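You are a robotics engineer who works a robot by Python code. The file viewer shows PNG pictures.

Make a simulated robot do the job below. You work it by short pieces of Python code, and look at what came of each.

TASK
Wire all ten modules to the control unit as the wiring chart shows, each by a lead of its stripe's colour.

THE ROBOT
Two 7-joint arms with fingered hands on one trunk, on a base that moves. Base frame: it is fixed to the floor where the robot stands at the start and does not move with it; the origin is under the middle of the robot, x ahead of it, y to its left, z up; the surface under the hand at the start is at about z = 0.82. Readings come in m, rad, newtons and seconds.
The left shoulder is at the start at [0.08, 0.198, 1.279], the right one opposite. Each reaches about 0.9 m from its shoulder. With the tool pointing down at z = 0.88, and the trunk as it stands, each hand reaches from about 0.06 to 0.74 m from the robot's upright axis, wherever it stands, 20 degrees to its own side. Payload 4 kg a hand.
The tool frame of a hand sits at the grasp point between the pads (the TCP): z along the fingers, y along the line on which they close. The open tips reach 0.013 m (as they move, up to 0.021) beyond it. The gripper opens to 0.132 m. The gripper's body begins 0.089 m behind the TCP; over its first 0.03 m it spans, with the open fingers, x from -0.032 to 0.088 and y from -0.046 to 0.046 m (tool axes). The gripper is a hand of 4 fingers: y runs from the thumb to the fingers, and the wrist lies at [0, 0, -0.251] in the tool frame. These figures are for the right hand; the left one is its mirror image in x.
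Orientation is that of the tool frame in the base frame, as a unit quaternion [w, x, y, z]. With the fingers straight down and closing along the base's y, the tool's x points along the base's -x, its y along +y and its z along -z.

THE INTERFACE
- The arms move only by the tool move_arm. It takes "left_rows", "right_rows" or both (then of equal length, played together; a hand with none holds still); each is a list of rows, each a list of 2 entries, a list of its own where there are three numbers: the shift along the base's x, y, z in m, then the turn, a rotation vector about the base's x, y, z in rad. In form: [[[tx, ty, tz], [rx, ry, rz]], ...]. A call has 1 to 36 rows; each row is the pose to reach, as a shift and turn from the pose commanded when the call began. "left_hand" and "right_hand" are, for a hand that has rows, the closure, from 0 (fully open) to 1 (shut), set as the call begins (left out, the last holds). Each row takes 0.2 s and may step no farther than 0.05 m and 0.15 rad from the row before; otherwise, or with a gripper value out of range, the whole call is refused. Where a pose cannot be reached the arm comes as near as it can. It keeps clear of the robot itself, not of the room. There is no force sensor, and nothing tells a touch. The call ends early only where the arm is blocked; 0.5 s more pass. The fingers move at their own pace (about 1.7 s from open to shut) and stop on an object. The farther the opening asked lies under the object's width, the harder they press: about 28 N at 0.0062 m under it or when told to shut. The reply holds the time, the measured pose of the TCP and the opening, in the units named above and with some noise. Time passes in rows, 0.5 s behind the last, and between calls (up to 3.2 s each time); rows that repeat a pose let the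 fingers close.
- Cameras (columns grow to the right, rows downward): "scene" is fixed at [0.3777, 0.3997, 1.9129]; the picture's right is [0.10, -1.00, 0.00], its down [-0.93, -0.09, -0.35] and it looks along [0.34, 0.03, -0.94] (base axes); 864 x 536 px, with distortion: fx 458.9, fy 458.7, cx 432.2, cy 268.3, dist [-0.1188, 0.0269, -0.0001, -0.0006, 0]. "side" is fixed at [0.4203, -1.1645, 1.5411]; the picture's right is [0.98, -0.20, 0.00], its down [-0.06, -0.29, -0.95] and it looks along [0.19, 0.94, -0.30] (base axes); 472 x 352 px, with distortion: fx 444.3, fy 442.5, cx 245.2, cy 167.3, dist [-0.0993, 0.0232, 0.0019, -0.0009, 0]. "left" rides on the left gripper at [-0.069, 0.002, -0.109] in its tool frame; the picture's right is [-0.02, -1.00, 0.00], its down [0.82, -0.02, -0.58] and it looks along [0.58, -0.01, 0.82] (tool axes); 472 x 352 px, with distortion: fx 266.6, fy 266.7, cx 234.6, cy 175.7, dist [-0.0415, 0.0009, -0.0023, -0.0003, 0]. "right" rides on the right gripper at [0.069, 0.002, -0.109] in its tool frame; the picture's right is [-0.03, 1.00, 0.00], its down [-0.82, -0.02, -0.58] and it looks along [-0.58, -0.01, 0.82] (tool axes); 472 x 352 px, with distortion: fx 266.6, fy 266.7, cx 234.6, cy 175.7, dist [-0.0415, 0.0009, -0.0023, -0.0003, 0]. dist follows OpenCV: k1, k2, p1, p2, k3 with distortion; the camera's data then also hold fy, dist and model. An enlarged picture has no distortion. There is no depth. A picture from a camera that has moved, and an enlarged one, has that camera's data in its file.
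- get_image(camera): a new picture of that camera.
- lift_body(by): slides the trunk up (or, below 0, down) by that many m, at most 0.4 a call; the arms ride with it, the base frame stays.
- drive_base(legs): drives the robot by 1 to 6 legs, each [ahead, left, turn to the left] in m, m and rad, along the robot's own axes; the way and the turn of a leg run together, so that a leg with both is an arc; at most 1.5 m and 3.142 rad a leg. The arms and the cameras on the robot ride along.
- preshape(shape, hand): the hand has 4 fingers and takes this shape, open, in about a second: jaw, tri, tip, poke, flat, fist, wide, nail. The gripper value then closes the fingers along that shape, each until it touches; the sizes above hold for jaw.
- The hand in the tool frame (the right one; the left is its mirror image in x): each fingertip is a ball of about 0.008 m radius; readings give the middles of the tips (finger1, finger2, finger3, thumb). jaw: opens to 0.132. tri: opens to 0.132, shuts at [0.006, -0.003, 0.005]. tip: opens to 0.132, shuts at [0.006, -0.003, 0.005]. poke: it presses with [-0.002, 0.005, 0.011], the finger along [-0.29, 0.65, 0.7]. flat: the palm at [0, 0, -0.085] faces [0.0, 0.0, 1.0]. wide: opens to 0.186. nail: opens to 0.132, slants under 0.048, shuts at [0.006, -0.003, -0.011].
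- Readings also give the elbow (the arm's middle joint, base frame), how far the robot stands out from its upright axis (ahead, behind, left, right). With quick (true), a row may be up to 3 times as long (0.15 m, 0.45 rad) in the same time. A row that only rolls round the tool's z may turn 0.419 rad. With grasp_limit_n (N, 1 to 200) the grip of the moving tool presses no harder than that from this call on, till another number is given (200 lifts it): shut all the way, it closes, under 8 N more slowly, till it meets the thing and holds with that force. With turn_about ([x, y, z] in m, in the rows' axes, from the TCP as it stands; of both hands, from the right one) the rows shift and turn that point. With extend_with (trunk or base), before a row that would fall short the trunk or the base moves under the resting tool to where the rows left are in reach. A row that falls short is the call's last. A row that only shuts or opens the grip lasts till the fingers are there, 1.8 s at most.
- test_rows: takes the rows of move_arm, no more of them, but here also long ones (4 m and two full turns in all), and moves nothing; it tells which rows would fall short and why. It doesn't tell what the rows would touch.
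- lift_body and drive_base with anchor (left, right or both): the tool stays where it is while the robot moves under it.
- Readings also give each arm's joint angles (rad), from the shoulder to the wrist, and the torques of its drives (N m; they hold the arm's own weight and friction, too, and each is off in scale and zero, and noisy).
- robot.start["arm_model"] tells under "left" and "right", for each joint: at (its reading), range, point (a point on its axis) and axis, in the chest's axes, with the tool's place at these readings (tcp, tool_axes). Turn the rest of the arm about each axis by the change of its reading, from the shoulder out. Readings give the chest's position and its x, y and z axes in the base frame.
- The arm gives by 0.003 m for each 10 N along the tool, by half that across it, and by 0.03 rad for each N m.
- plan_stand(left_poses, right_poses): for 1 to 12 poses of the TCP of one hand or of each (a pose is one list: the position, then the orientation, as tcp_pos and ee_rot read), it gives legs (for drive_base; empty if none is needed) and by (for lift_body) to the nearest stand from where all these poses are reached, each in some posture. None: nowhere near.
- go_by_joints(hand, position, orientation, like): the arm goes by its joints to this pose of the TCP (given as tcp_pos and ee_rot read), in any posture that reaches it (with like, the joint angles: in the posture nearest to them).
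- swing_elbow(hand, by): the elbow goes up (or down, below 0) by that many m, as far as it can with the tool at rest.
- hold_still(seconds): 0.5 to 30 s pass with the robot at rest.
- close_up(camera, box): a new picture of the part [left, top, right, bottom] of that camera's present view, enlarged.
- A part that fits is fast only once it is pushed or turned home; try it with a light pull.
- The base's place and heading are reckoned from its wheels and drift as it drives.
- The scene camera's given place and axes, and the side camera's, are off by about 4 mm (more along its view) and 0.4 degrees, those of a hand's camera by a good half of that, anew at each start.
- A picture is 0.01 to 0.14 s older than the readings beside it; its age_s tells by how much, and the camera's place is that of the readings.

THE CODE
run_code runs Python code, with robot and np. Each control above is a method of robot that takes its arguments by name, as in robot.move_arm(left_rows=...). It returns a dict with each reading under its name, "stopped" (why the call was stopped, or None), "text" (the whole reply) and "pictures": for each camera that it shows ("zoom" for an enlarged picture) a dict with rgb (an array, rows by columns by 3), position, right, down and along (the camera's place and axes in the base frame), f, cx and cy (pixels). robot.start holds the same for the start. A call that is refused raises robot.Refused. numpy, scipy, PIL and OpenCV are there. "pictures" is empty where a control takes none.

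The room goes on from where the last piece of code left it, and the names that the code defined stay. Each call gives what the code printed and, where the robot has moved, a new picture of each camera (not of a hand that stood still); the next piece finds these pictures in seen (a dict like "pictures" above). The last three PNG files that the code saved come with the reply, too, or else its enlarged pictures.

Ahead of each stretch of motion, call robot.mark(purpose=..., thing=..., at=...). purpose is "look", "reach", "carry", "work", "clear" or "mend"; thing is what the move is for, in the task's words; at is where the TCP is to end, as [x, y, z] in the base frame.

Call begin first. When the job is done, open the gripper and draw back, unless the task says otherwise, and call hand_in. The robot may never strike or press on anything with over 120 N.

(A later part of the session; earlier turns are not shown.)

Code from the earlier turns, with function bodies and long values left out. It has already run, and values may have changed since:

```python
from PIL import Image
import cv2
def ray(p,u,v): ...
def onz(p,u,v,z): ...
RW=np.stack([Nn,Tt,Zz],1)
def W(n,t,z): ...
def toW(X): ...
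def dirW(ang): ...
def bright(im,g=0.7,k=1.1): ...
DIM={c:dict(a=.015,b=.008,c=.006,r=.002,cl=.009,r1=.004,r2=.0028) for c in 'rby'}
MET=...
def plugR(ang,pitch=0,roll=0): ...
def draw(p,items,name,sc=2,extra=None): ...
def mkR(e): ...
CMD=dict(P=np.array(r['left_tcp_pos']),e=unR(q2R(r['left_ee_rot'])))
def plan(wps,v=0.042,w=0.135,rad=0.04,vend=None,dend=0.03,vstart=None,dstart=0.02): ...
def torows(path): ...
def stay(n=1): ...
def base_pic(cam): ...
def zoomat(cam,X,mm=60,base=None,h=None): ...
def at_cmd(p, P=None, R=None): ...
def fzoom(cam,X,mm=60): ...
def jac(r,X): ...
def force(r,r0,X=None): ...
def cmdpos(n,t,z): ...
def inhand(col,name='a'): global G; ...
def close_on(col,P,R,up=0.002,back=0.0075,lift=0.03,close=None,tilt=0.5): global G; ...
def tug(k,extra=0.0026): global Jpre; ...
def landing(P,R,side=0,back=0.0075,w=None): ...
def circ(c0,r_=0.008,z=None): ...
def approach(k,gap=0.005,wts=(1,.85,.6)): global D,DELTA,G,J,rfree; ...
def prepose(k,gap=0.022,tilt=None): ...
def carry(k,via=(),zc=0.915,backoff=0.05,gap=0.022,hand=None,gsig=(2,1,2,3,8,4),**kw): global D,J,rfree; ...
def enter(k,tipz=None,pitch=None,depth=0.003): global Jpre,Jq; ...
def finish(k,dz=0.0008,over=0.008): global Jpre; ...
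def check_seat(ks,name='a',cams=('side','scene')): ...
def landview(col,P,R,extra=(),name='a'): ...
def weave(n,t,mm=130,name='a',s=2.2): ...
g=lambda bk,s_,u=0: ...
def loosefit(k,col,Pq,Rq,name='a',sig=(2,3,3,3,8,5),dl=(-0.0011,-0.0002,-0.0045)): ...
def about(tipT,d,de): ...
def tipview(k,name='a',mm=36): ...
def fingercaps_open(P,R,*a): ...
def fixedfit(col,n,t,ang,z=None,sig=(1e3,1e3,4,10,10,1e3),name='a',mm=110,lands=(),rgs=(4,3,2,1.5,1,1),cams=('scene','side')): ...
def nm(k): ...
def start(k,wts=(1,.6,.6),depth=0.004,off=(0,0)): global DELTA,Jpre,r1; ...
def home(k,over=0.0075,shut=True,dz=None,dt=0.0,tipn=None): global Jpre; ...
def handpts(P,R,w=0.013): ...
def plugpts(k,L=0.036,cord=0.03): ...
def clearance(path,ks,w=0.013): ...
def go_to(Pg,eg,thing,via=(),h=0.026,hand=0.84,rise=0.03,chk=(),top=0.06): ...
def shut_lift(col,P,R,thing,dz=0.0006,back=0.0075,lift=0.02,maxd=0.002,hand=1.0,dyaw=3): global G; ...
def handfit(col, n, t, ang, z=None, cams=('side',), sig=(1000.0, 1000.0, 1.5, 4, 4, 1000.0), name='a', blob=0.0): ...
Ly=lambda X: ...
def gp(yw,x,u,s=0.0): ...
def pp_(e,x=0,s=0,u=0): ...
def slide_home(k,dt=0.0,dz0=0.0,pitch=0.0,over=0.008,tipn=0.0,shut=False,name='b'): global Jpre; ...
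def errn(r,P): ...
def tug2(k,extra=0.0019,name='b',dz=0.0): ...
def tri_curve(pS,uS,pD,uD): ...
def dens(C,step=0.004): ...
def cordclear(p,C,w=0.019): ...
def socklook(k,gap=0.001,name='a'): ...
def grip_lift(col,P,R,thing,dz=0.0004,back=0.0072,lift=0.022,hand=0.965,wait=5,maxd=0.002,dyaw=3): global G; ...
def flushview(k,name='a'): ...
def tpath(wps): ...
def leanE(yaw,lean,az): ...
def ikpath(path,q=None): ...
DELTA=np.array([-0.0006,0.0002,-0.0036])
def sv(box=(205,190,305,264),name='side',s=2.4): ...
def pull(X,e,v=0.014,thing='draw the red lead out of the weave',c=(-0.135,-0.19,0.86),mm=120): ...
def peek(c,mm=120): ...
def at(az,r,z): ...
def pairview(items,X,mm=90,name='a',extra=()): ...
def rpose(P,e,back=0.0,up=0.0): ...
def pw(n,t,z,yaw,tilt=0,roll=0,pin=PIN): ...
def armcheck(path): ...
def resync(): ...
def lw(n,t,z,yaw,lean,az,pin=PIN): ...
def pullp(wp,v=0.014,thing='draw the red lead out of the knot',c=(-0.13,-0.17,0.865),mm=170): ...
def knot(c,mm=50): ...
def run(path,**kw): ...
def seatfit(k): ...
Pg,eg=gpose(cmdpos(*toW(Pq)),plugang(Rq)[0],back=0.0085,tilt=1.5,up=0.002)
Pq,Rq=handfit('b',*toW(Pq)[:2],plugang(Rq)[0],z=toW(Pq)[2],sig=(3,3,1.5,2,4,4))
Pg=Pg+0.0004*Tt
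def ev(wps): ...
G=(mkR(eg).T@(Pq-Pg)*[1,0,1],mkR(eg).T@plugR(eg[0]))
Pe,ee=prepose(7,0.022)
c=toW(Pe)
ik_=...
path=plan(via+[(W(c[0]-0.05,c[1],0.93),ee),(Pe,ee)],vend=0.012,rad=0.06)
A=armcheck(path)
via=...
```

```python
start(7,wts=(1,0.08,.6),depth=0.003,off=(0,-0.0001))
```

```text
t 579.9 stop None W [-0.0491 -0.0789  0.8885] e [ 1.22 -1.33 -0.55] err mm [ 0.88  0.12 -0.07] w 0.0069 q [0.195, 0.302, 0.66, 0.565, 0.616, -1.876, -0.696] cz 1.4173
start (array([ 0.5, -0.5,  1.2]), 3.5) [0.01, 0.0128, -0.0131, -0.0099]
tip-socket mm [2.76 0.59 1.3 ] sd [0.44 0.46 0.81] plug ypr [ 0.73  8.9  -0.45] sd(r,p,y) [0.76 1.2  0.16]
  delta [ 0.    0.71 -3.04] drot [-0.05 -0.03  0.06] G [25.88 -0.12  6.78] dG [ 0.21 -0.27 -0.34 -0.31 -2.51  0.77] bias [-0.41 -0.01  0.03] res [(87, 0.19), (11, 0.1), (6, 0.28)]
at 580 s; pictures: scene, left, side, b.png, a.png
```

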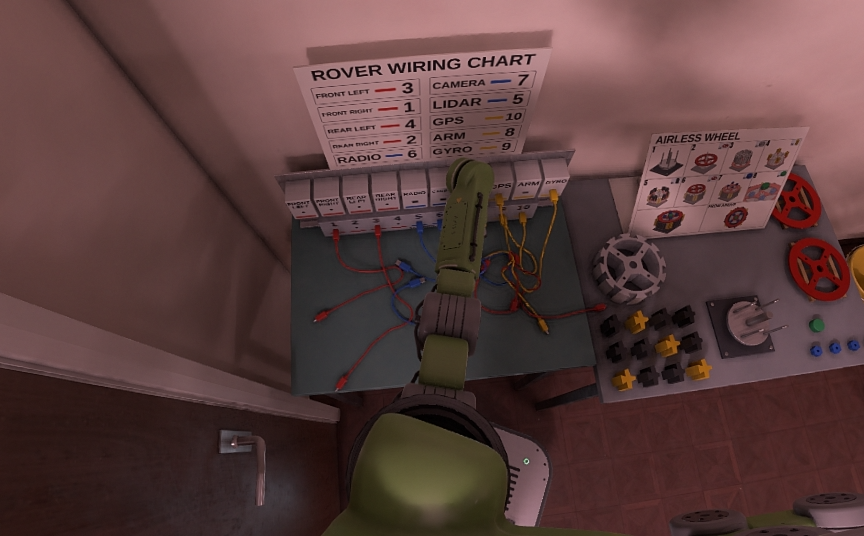

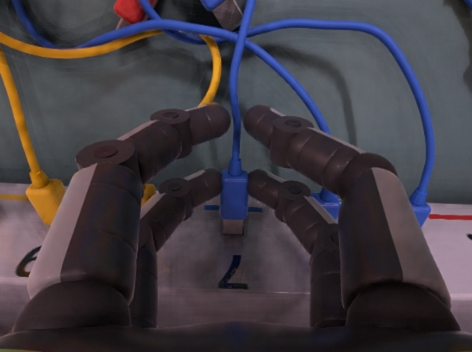

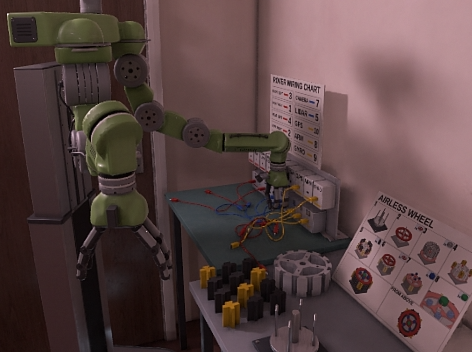

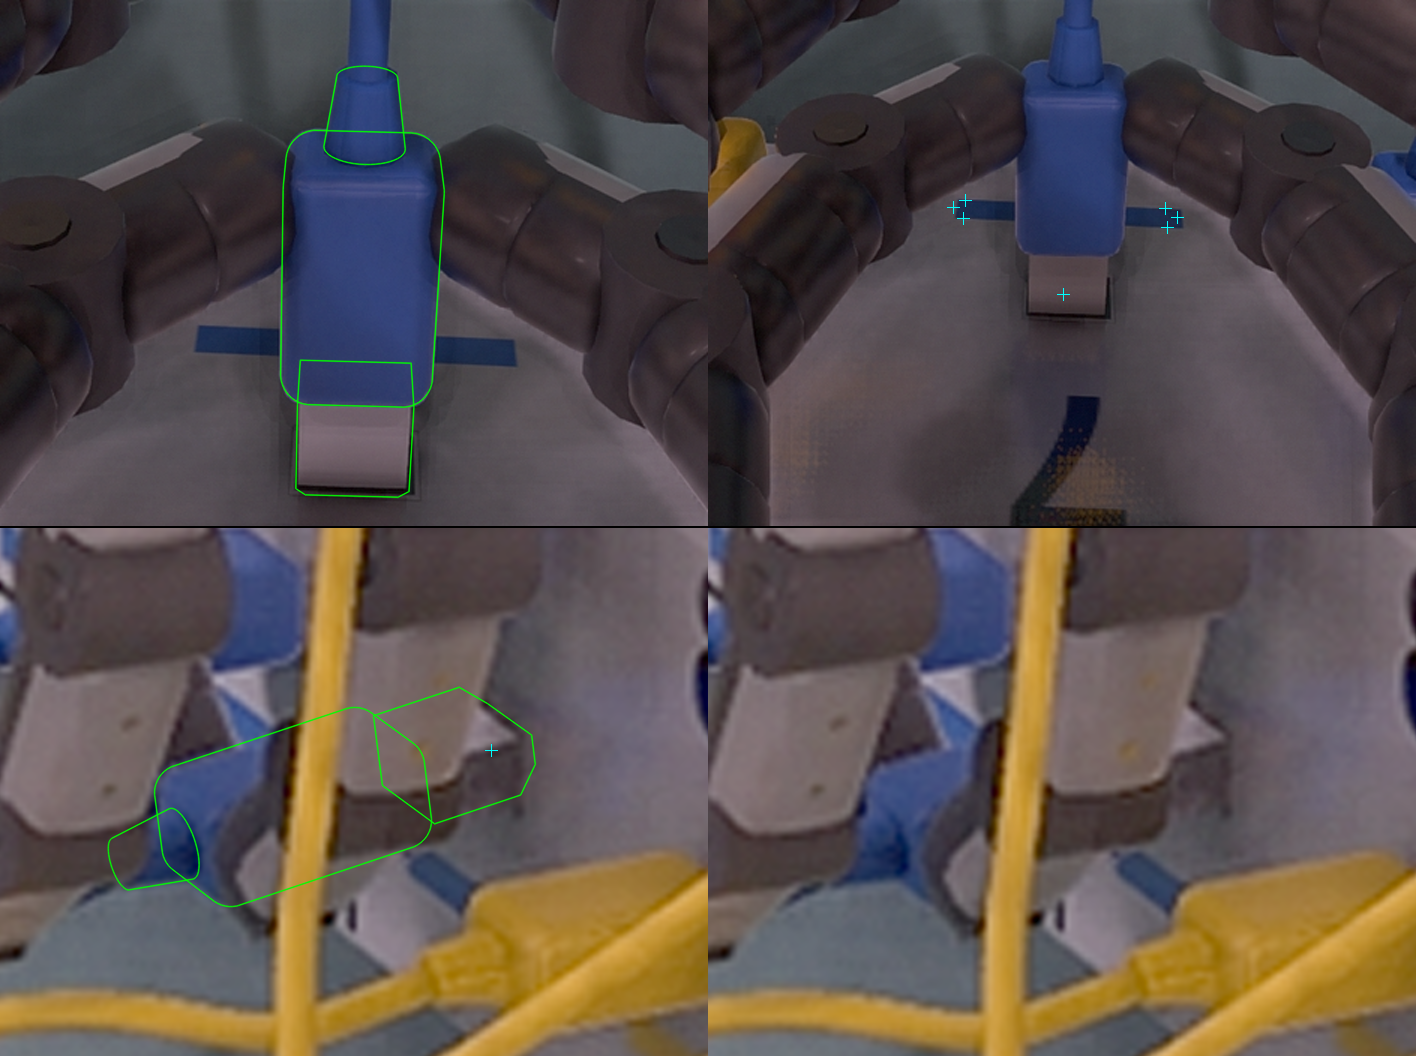

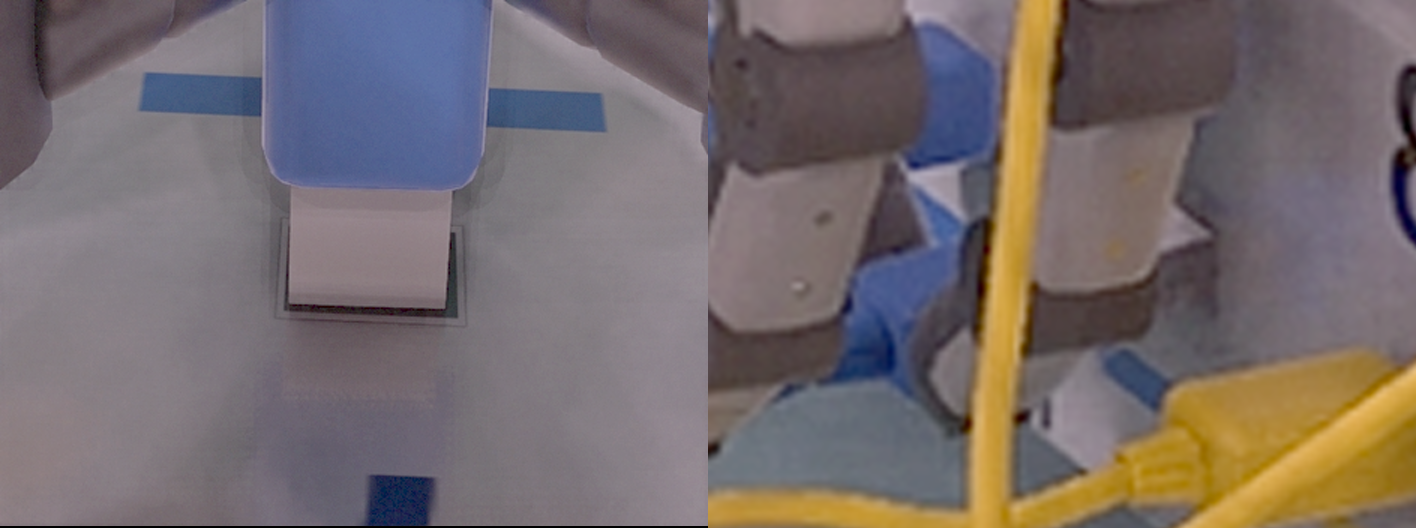

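```python
print(MET,DIM)
slide_home(7,pitch=7.0,tipn=0.0014,shut=True,over=0.0075)
```

```text
{'r': {'l': 0.0092, 'w': 0.0025, 'h': 0.0025, 'ch': 0.002}, 'b': {'l': 0.0135, 'w': 0.0061, 'h': 0.0043, 'ch': 0.0027}, 'y': {'l': 0.0087, 'w': 0.0059, 'h': 0.0024, 'ch': 0.0018, 'cv': 0.0012}} {'r': {'a': np.float64(0.01385656459178612), 'b': np.float64(0.0068689636971274925), 'c': np.float64(0.006201857095302306), 'r': np.float64(0.002872037896676958), 'cl': 0.0075, 'r1': np.float64(0.004284646001761847), 'r2': np.float64(0.0030581370886787035)}, 'b': {'a': np.float64(0.013874760175387985), 'b': np.float64(0.007933999293540505), 'c': np.float64(0.006480089412828006), 'r': np.float64(0.0031511791669292808), 'cl': 0.0075, 'r1': np.float64(0.004050572839568597), 'r2': np.float64(0.002966976038567779)}, 'y': {'a': np.float64(0.013813688948631836), 'b': np.float64(0.00806267951910096), 'c': np.float64(0.006380721771549057), 'r': np.float64(0.003157094474460696), 'cl': 0.0075, 'r1': np.float64(0.004154600858458671), 'r2': np.float64(0.0030394927607281116)}}
entered [ 4.5 -1.2  0.5]
t 583.2 stop None W [-0.0373 -0.0787  0.8918] e [ 0.88 -0.62 -0.4 ] err mm [-6.86  0.32 -1.23] w 0.0025 q [0.201, 0.377, 0.6, 0.529, 0.59, -1.834, -0.728] cz 1.4164
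dz 4.8 push (array([18.4, -0.1,  0.1]), 3.6) [0.0049, 0.0121, -0.0125, -0.0023]
tip-socket mm [17.83  0.43  1.06] sd [0.5  0.47 0.69] plug ypr [ 0.59  2.89 -1.02] sd(r,p,y) [0.7  0.94 0.17]
  delta [-3.55  0.5  -4.41] drot [-0.13  0.09  0.14] G [24.53 -0.25  7.91] dG [-0.22 -0.13  1.13 -0.89 -2.49  0.42] bias [-0.22 -0.34 -0.06] res [(80, 0.3), (11, 1.98), (2, 0.8)]
at 583 s; pictures: scene, left, side, a.png
```

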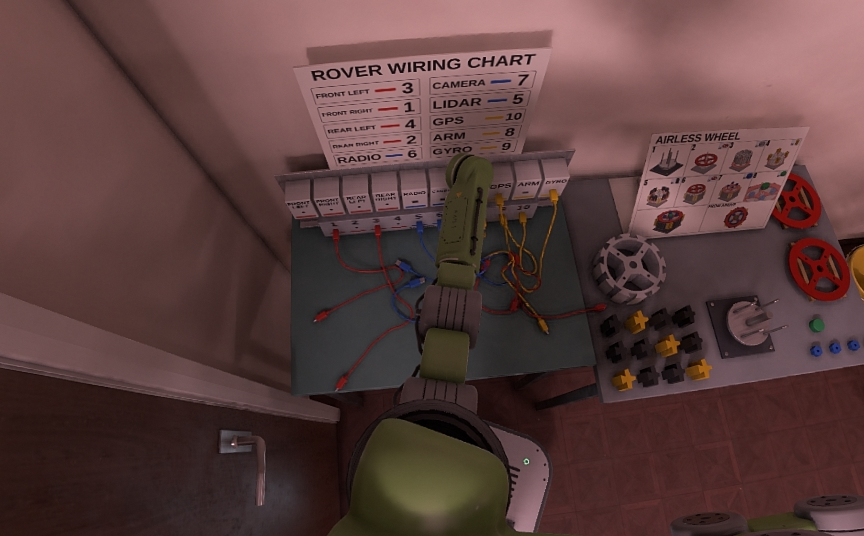

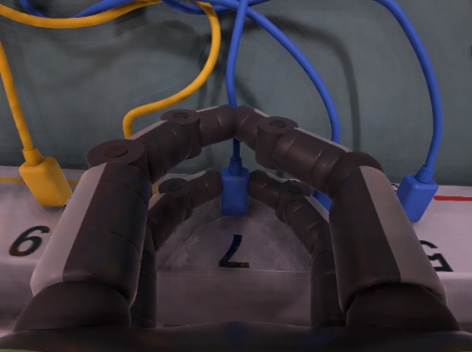

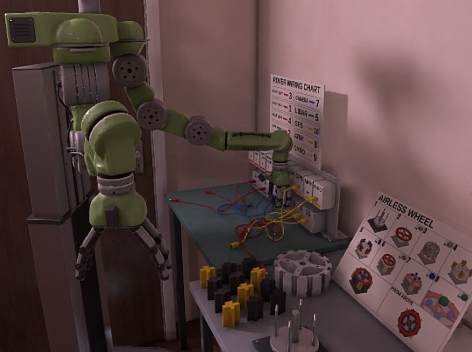

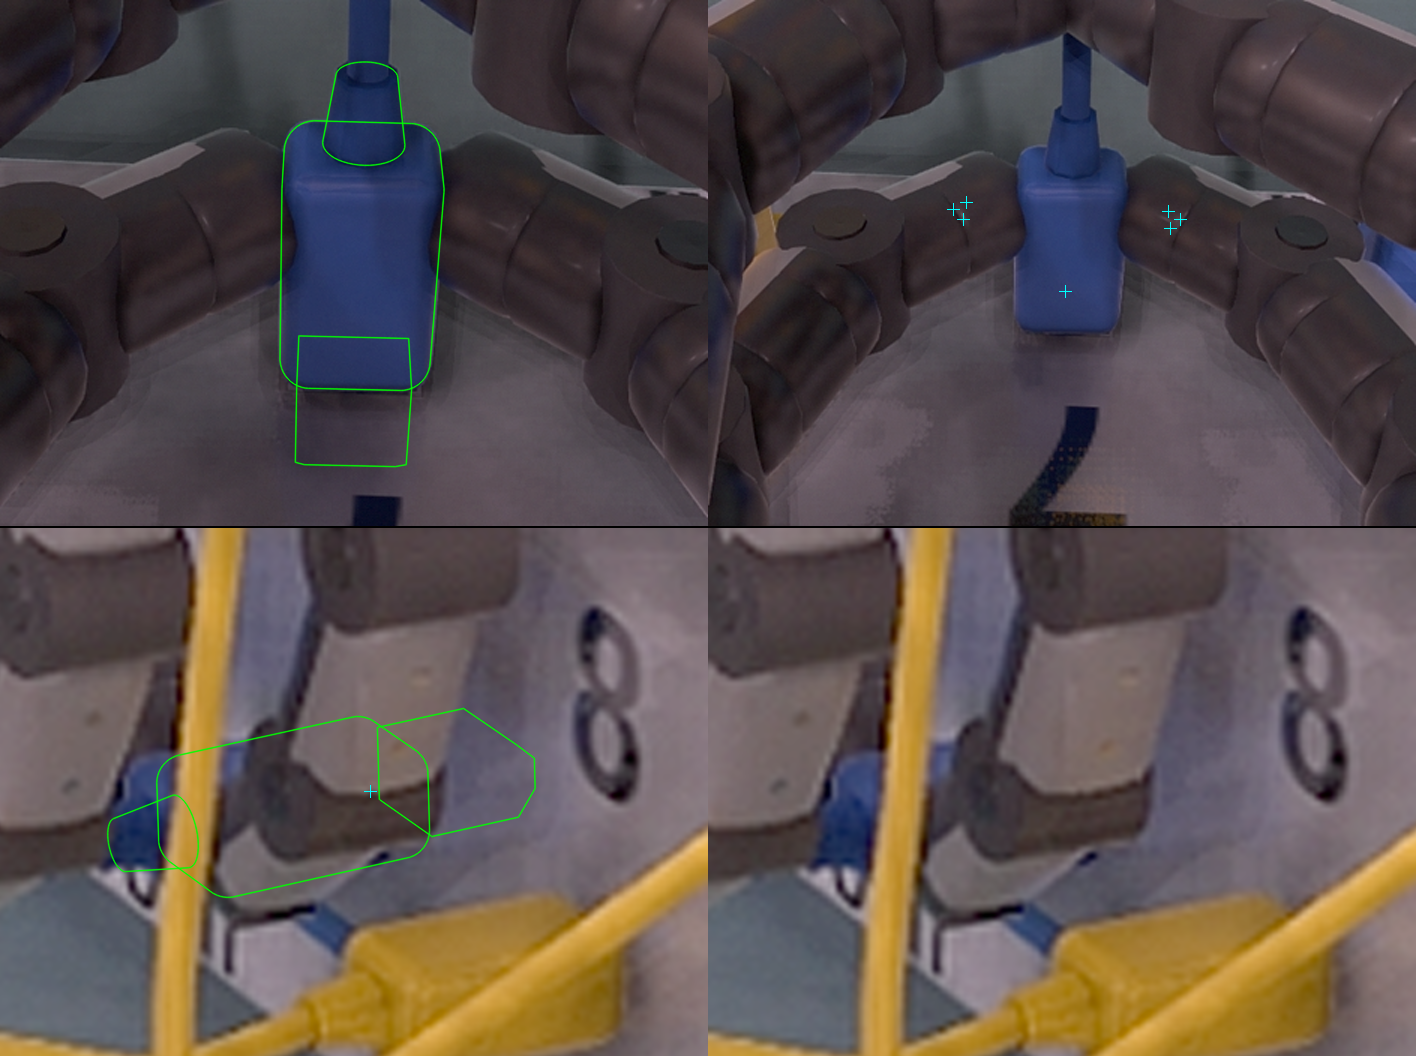

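```python
tug2(7,extra=0.0025,name='a')
knot((-0.165,-0.175,0.865),60)
```

```text
t 584.2 stop None W [-0.0369 -0.0776  0.8926] e [ 0.89 -0.49 -0.29] err mm [ 2.84  1.46 -0.43] w 0.0025 q [0.197, 0.34, 0.635, 0.55, 0.597, -1.854, -0.714] cz 1.4168
pull 7.7 6.4 9.3 (array([ 1.5, -1.1,  3. ]), 5.8)
at 584 s; pictures: scene, side, a.png, b.png, c.png
```

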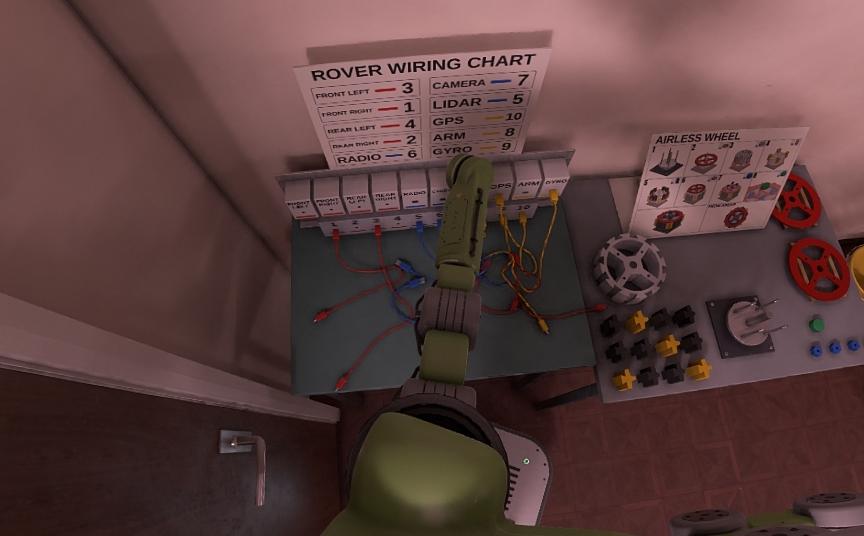

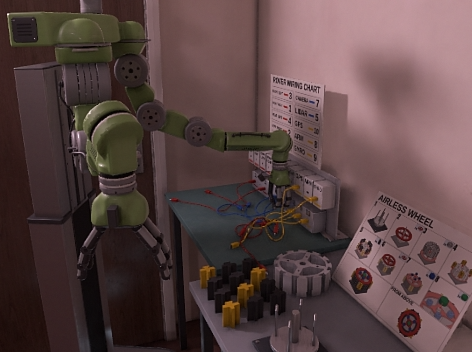

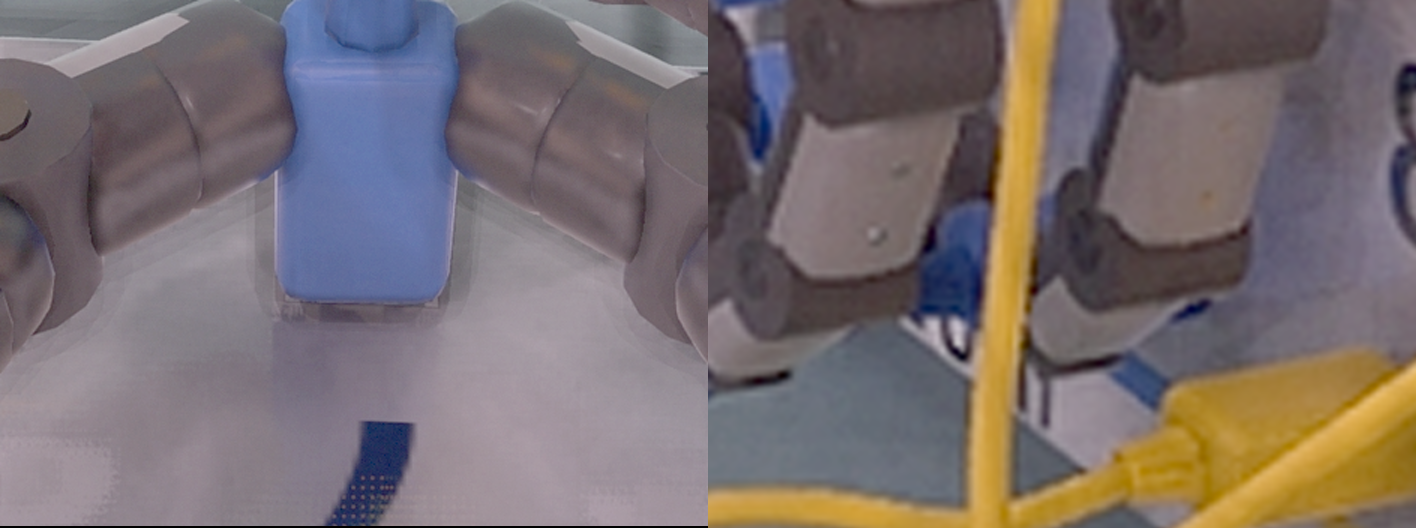

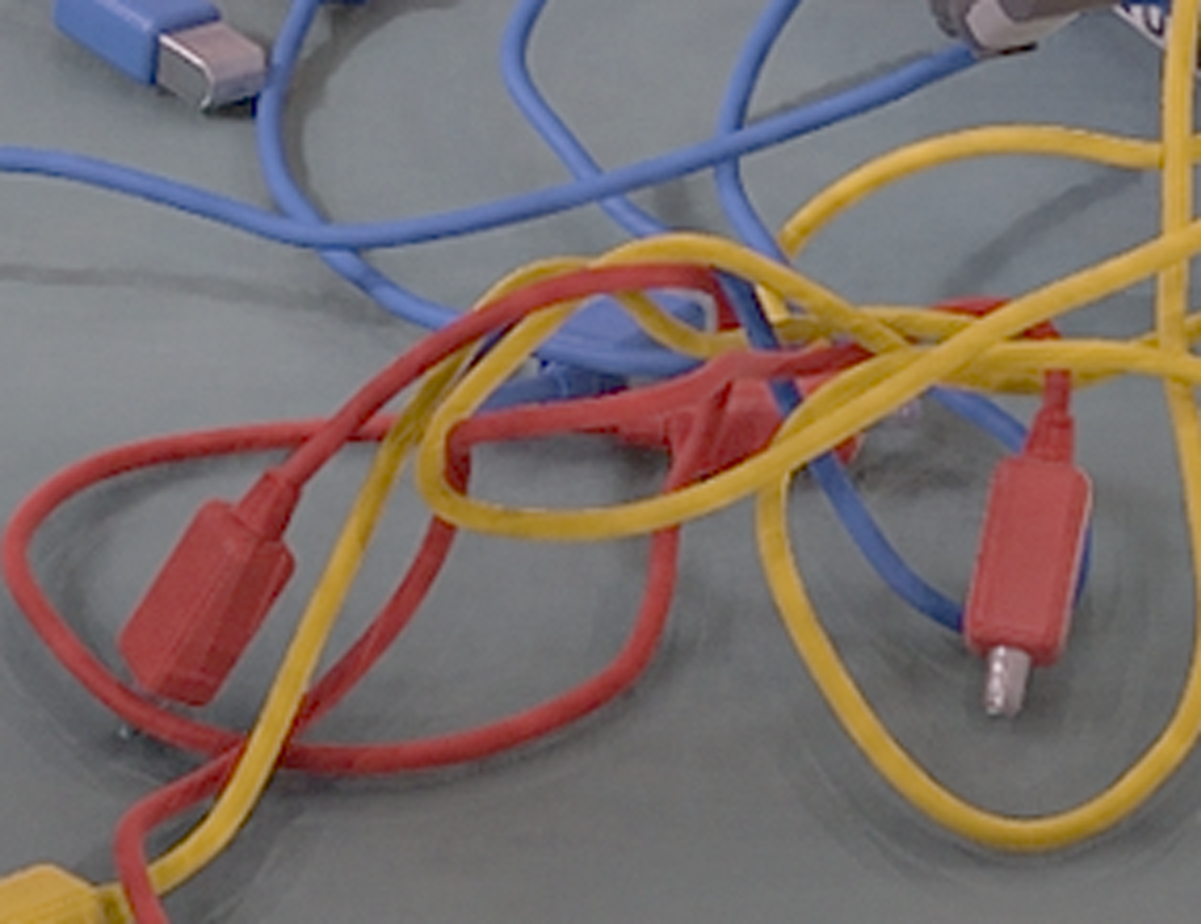

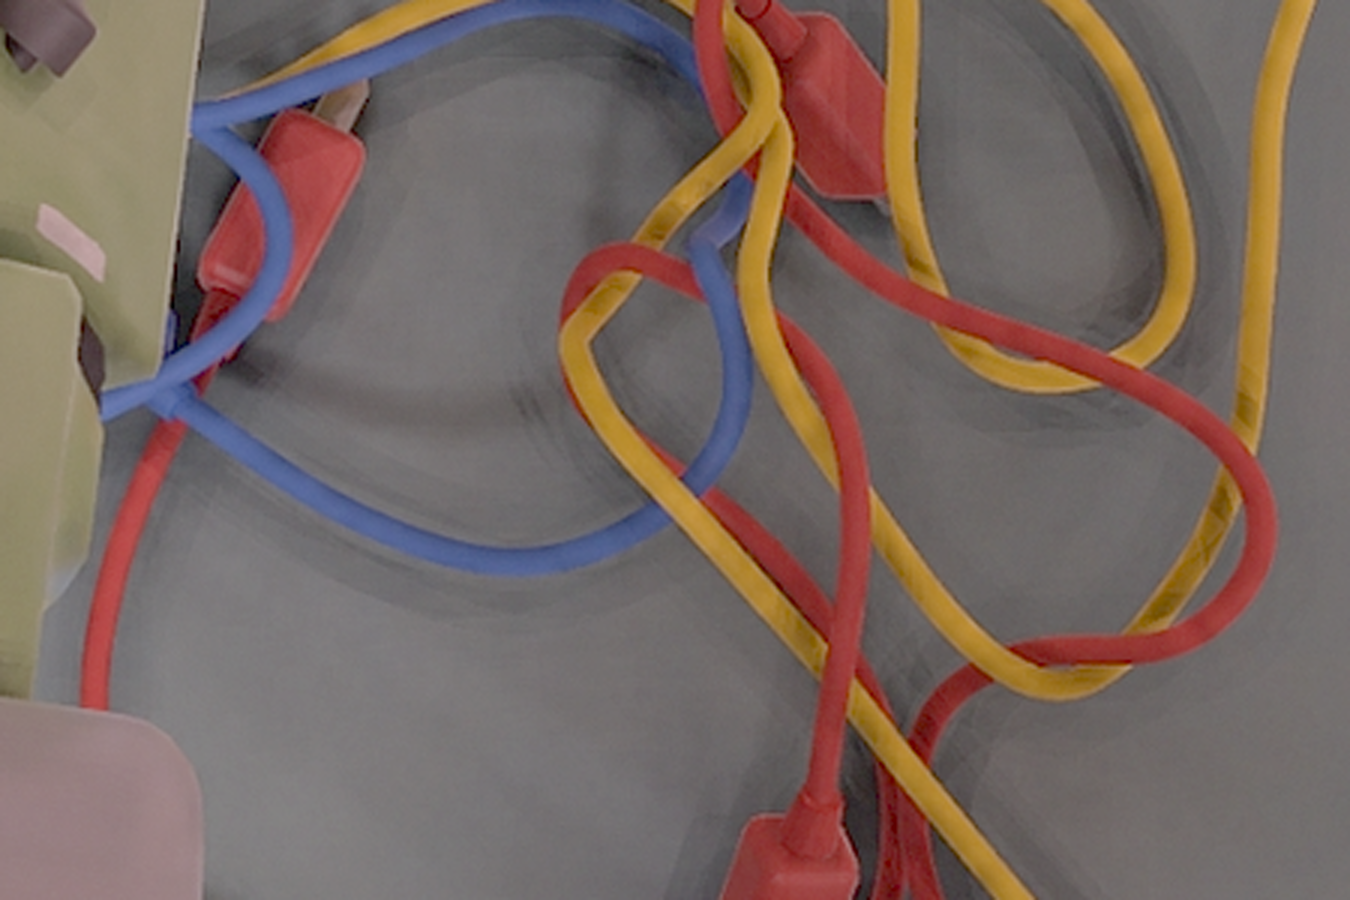

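```python
X=W(-0.215,-0.135,0.85)
pS=fzoom('scene',X,110);pD=fzoom('side',X,110)
Image.fromarray(cv2.resize(bright(pS['rgb'],.55),None,fx=1.5,fy=1.5,interpolation=cv2.INTER_CUBIC)).save('c.png')
Image.fromarray(cv2.resize(bright(pD['rgb'],.55),None,fx=2,fy=2,interpolation=cv2.INTER_CUBIC)).save('b.png')
print(pS['rgb'].shape,pD['rgb'].shape)
```

```text
(538, 864, 3) (351, 472, 3)
at 584 s; pictures: c.png, b.png
```

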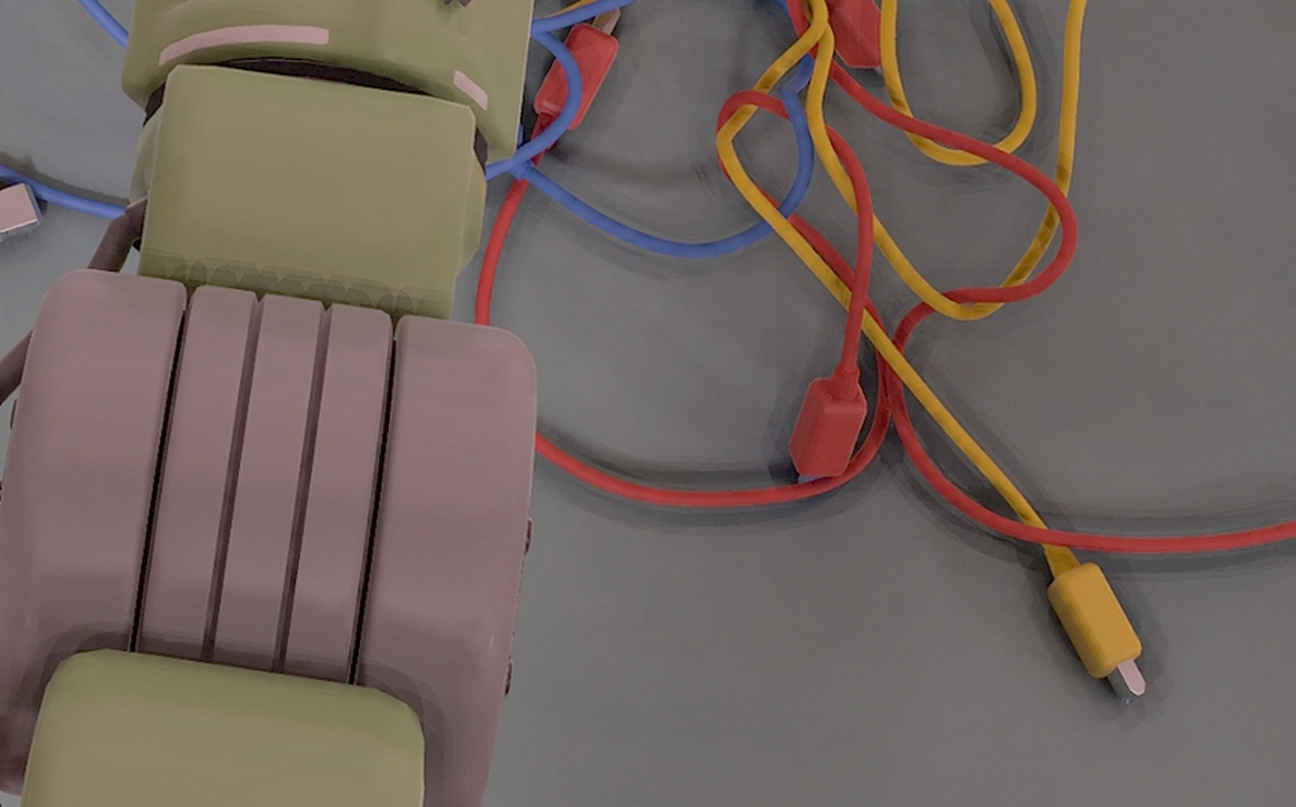

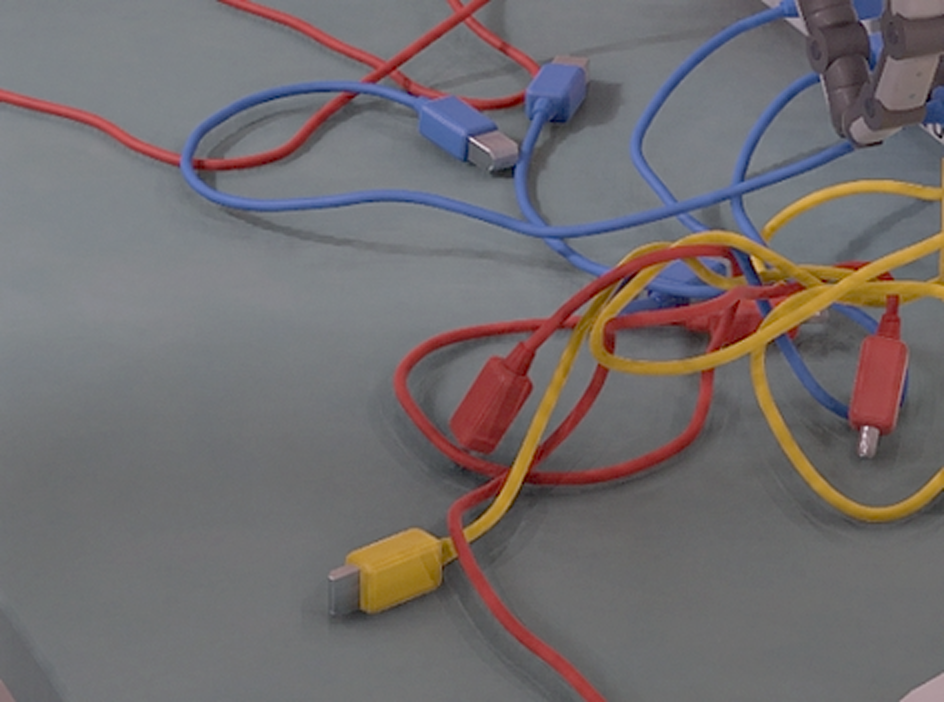

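```python
uD=[(690,322),(620,322),(560,323),(500,327),(455,336),(420,352),(401,375),(404,400),(425,428),(460,455),(500,472),(550,480),(600,476),(650,462),(690,437),(705,400),(712,350),(735,295)]
uS=np.array([(510,200),(490,260),(483,315),(545,447),(600,483),(660,497),(720,499),(790,492),(850,470),(884,400),(860,285),(790,222)])/1.5
C3=tri_curve(pS,uS,pD,uD)
def tri2(u1,u2,p1=None,p2=None):
    p1=p1 or pS;p2=p2 or pD;o,d=ray(p1,*u1);o2,d2=ray(p2,*u2);x=np.linalg.lstsq(np.c_[d,-d2],o2-o,rcond=None)[0];A=o+x[0]*d;B=o2+x[1]*d2;return toW((A+B)/2),round(np.linalg.norm(A-B)*1e3,1)
print('R3a',tri2(np.array([828,425])/1.5,np.array([492,403])/2))
print('R4R',tri2(np.array([850,25])/1.5,np.array([879,382])/2))
print('Y2b',tri2(np.array([1094,620])/1.5,np.array([393,570])/2))
print('R3b',tri2(np.array([577,75])/1.5,np.array([745,322])/2))
```

```text
[-0.1504 -0.1068  0.8392] 0.1
[-0.1671 -0.099   0.8386] 0.1
[-0.1828 -0.095   0.8387] 0.0
[-0.2138 -0.111   0.8088] 0.0
[-0.2307 -0.1218  0.8289] 0.0
[-0.2392 -0.1356  0.841 ] 0.1
[-0.2424 -0.151   0.8446] 0.1
[-0.2482 -0.1654  0.8683] 0.0
[-0.2466 -0.1797  0.8795] 0.1
[-0.2181 -0.2006  0.8398] 0.1
[-0.1976 -0.1898  0.8828] 0.1
[-0.1641 -0.1836  0.8378] 0.0
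R3a (array([-0.2283, -0.1805,  0.8579]), np.float64(0.1))
R4R (array([-0.113 , -0.2061,  0.8547]), np.float64(1.6))
Y2b (array([-0.2852, -0.2452,  0.8448]), np.float64(0.2))
R3b (array([-0.1192, -0.1292,  0.8441]), np.float64(3.9))
at 584 s; pictures: none, as the robot has not moved
```

```python
pts=np.array([toW(onz(pS,*(np.array(u)/1.5),0.8380)) for u in [(545,447),(570,467),(600,483),(630,492),(660,497),(690,499),(720,499),(760,497),(790,492)]]);print(pts.round(4))
A_,B_=pts[1],pts[6];print(np.linalg.norm(A_-B_),np.degrees(np.arctan2(*(A_-B_)[[1,0]])))
```

```text
[[-0.2215 -0.1069  0.838 ]
 [-0.2278 -0.1129  0.838 ]
 [-0.233  -0.1204  0.838 ]
 [-0.2363 -0.1282  0.838 ]
 [-0.2385 -0.1361  0.838 ]
 [-0.2399 -0.1441  0.838 ]
 [-0.2407 -0.1522  0.838 ]
 [-0.2412 -0.1631  0.838 ]
 [-0.2407 -0.1714  0.838 ]]
0.04131983726707241 71.7883199751537
at 584 s; pictures: none, as the robot has not moved
```

```python
eg=np.array([72,0,0.]);Pg=cmdpos(-0.2347,-0.1318,0.8495)
go_to(Pg,eg,'red lead, by its free loop',via=[pw(-0.15,-0.10,0.96,35)],h=0.03,hand=0.85,chk=[6,8,'GPS'],top=0.075)
b=at_cmd(base_pic('left'),CMD['P']+RW@DELTA,mkR(CMD['e']));X=W(-0.2347,-0.1318,0.838);pa=at_cmd(zoomat('left',X,110,b),CMD['P']+RW@DELTA,mkR(CMD['e']));pa['rgb']=bright(pa['rgb'],.6)
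ex=[circ(X+s*0.018*dirW(72)+u*0.018*dirW(162)) for s in (-1,1) for u in (-1,1)]
Image.fromarray(draw(pa,[],None,2.0,ex)).save('a.png')
check_seat([7,8,9,10,'GYRO'],'b',cams=('side',))
```

```text
18 rows {6: (np.float64(44.9), 0), 8: (np.float64(39.9), 0), 'GPS': (np.float64(16.9), 1)}
t 588.9 stop None W [-0.2335 -0.1321  0.8826] e [71.74  0.15  0.17] err mm [1.34 0.44 0.  ] w 0.0195 q [-0.098, -0.548, 1.297, 0.806, 0.602, -1.89, 0.836] cz 1.4163
7 front gap mm -0.04 t,z [0.1 0.2] [ 0.  -0.2 -0.5] 0.26 54 0.3
8 front gap mm -0.15 t,z [-0.2 -0.4] [0.5 1.5 0.1] 0.17 60 0.29
9 front gap mm 0.83 t,z [0.2 0.4] [ 0.5 -1.4 -0.2] 0.12 64 0.28
10 front gap mm -0.11 t,z [0.2 0.3] [-0.4 -0.4 -0.3] 0.09 65 0.27
GYRO front gap mm 0.01 t,z [-0.  -0.1] [-0.5  0.4 -0.1] 0.12 69 0.26
at 589 s; pictures: scene, left, side, a.png, b.png
```

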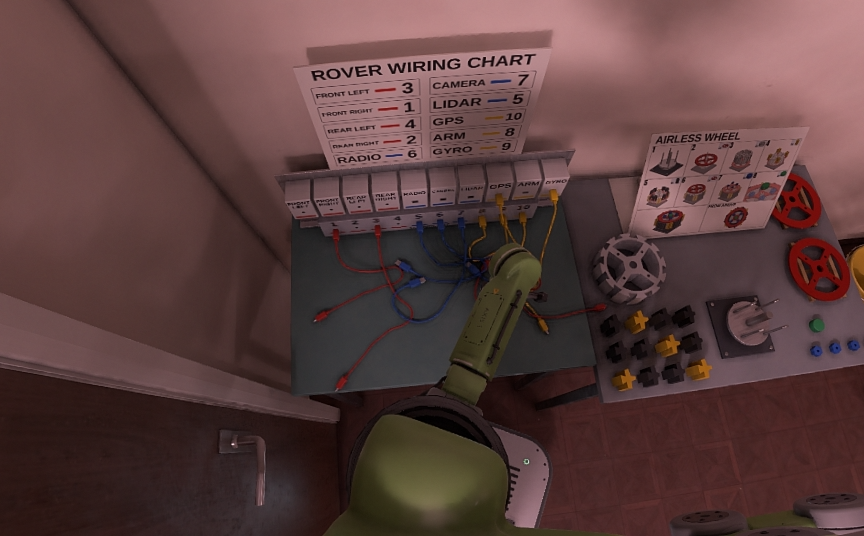

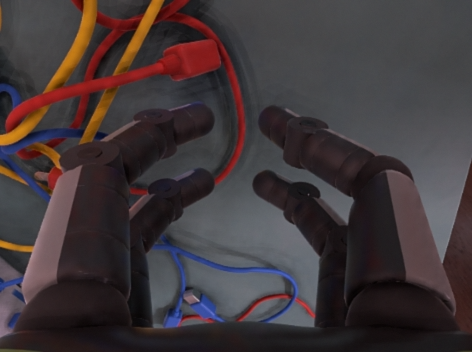

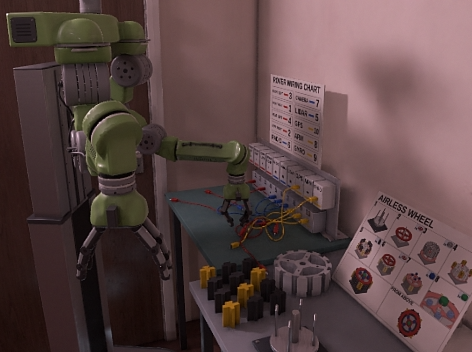

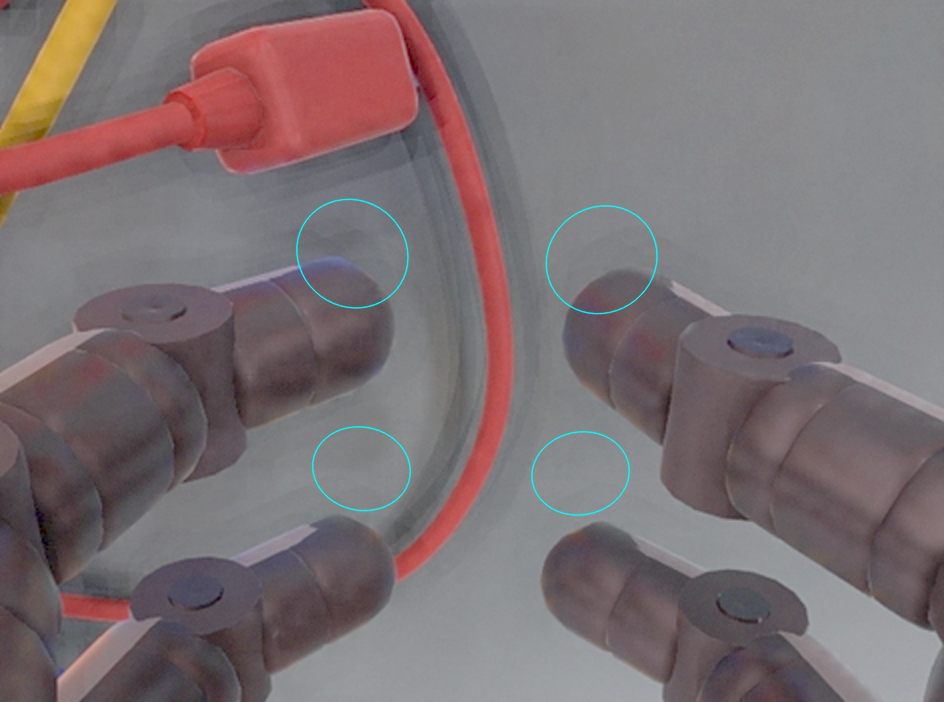

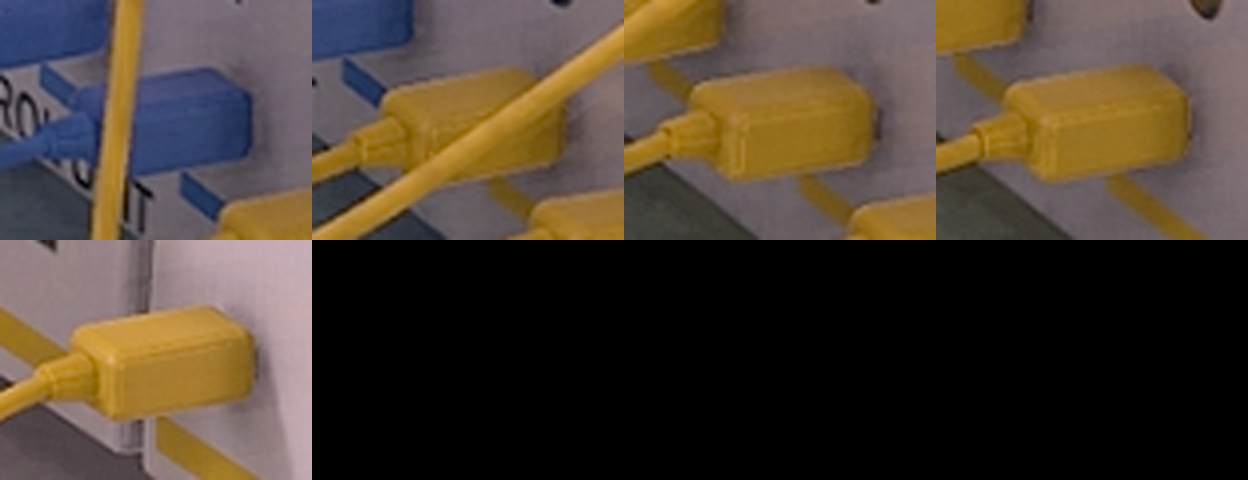

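```python
rfree=run(plan([(Pg,eg)],v=0.012))
robot.mark(purpose='mend',thing='draw the red lead out of the tangle',at=cmdpos(-0.30,-0.105,0.862).tolist())
r=run(stay(5),hand=1.0);print(r['left_fingertips'],force(r,rfree))
path=plan([(cmdpos(-0.26,-0.122,0.8515),np.array([76,0,0.])),(cmdpos(-0.305,-0.105,0.866),np.array([85,0,0.]))],v=0.02);print(armcheck(path)[-1])
r=run(path);print(r['left_fingertips'])
peek((-0.2,-0.14,0.86),230)
```

```text
t 590.1 stop None W [-0.234  -0.1308  0.854 ] e [71.82  0.15  0.17] err mm [0.77 1.68 1.4 ] w 0.0196 q [-0.096, -0.503, 1.216, 0.778, 0.56, -1.799, 0.792] cz 1.4164
t 591.6 stop None W [-0.2335 -0.1312  0.856 ] e [71.58  0.25 -0.07] err mm [1.3  1.27 3.4 ] w 0.0 q [-0.098, -0.503, 1.218, 0.78, 0.56, -1.803, 0.792] cz 1.4172
[[-0.0184, 0.0081, 0.0073], [0.0179, 0.0068, 0.0068], [0.0185, -0.0068, 0.0069], [-0.0187, -0.0079, 0.006]] (array([ 1.4,  0.2, -4.2]), 1.1)
[-0.0501  0.2132 -0.1081]
[[-0.033  0.209 -0.126]
 [-0.043  0.211 -0.116]
 [-0.048  0.213 -0.11 ]
 [-0.05   0.213 -0.108]] [3 4 5 6]
Traceback (most recent call last):
  File "code265", line 5, in <module>
    r=run(path);print(r['left_fingertips'])
  File "code221", line 4, in run
    if bad.any() and not kw.pop('force_',False): print(A[bad].round(3),np.where(bad)[0]);raise RuntimeError('upper arm near the trunk')
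                                                                                         ^^^^^^^^^^^^^^^^^^^^^^^^^^^^^^^^^^^^^^^^^^^^^^
RuntimeError: upper arm near the trunk
at 592 s; pictures: scene, left, side
```

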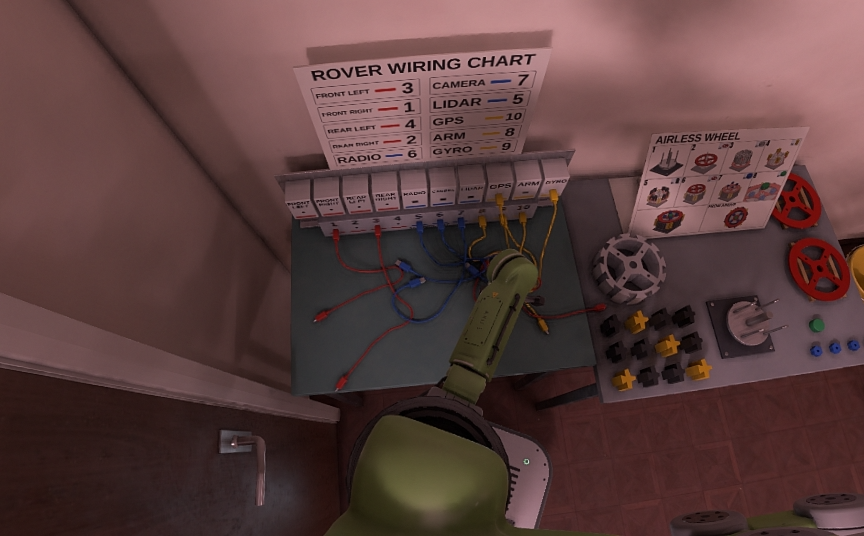

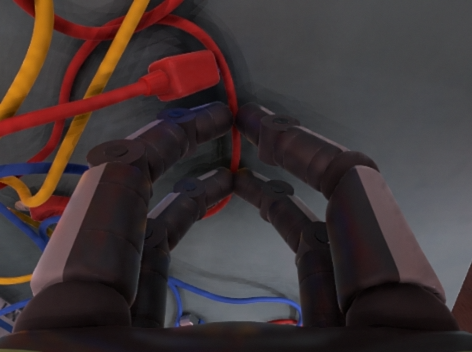

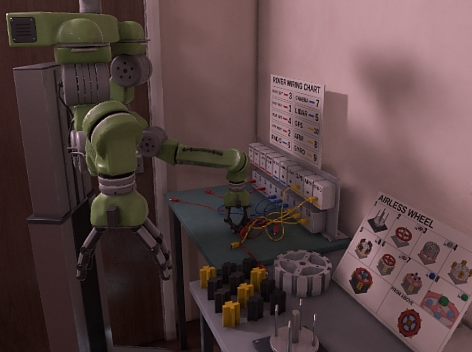

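```python
PC=np.array([0,0,0.006])
def cw(n,t,z,yaw,lean,az): return lw(n,t,z,yaw,lean,az,pin=PC)
print(toW(CMD['P']+mkR(CMD['e'])@PC)+DELTA)
for l1,l2,l3,az in [(14,28,38,165),(18,33,42,165),(18,33,42,140),(18,33,42,190)]:
    wps=[cw(-0.255,-0.125,0.848,75,4,az),cw(-0.305,-0.105,0.868,82,l1,az),cw(-0.37,-0.07,0.885,90,l2,az),cw(-0.43,-0.04,0.89,95,l3,az)]
    path=plan(wps,v=0.025);A=armcheck(path);print(l1,l2,l3,az,len(path),A[:,0].round(3),A[:,1].round(3),max(e_ for q_,e_ in ikpath(path)))
```

```text
[-0.2347 -0.1318  0.8435]
14 28 38 165 11 [-0.003 -0.006 -0.012 -0.019 -0.025 -0.03  -0.036 -0.042 -0.047 -0.05  -0.051] [0.203 0.203 0.204 0.204 0.203 0.202 0.201 0.2   0.199 0.198 0.198] 0.00016670635547445757
18 33 42 165 11 [-0.003 -0.006 -0.008 -0.009 -0.012 -0.016 -0.021 -0.027 -0.035 -0.039 -0.04 ] [0.203 0.203 0.203 0.202 0.201 0.2   0.199 0.198 0.198 0.197 0.197] 0.00012800578278213264
18 33 42 140 11 [-0.003 -0.005 -0.006 -0.007 -0.009 -0.012 -0.015 -0.021 -0.027 -0.031 -0.032] [0.203 0.205 0.207 0.209 0.211 0.213 0.215 0.217 0.22  0.222 0.223] 0.00012790940031122747
18 33 42 190 11 [-0.003 -0.008 -0.013 -0.018 -0.023 -0.028 -0.034 -0.04  -0.046 -0.049 -0.05 ] [0.203 0.202 0.199 0.195 0.191 0.186 0.181 0.176 0.171 0.167 0.166] 9.62042139575108e-05
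at 592 s; pictures: none, as the robot has not moved
```

```python
az=138
wps=[cw(-0.255,-0.125,0.848,75,5,az),cw(-0.305,-0.105,0.868,82,18,az),cw(-0.35,-0.082,0.882,88,29,az)]
path=plan(wps,v=0.02)
robot.mark(purpose='mend',thing='draw the red lead out of the tangle',at=path[-1,:3].tolist())
r=run(path);print(r['left_fingertips'])
peek((-0.2,-0.14,0.86),230)
```

```text
t 594.1 stop None W [-0.3458 -0.0845  0.8908] e [84.33 18.35 23.02] err mm [2.11 0.1  0.46] w 0.0 q [-0.208, -0.583, 1.538, 0.419, 0.871, -2.398, 1.532] cz 1.4146
[[-0.0182, 0.0041, 0.0048], [0.0185, 0.0044, 0.0051], [0.0181, -0.0041, 0.0045], [-0.0166, -0.0018, 0.0049]]
at 594 s; pictures: scene, left, side, b.png, c.png
```

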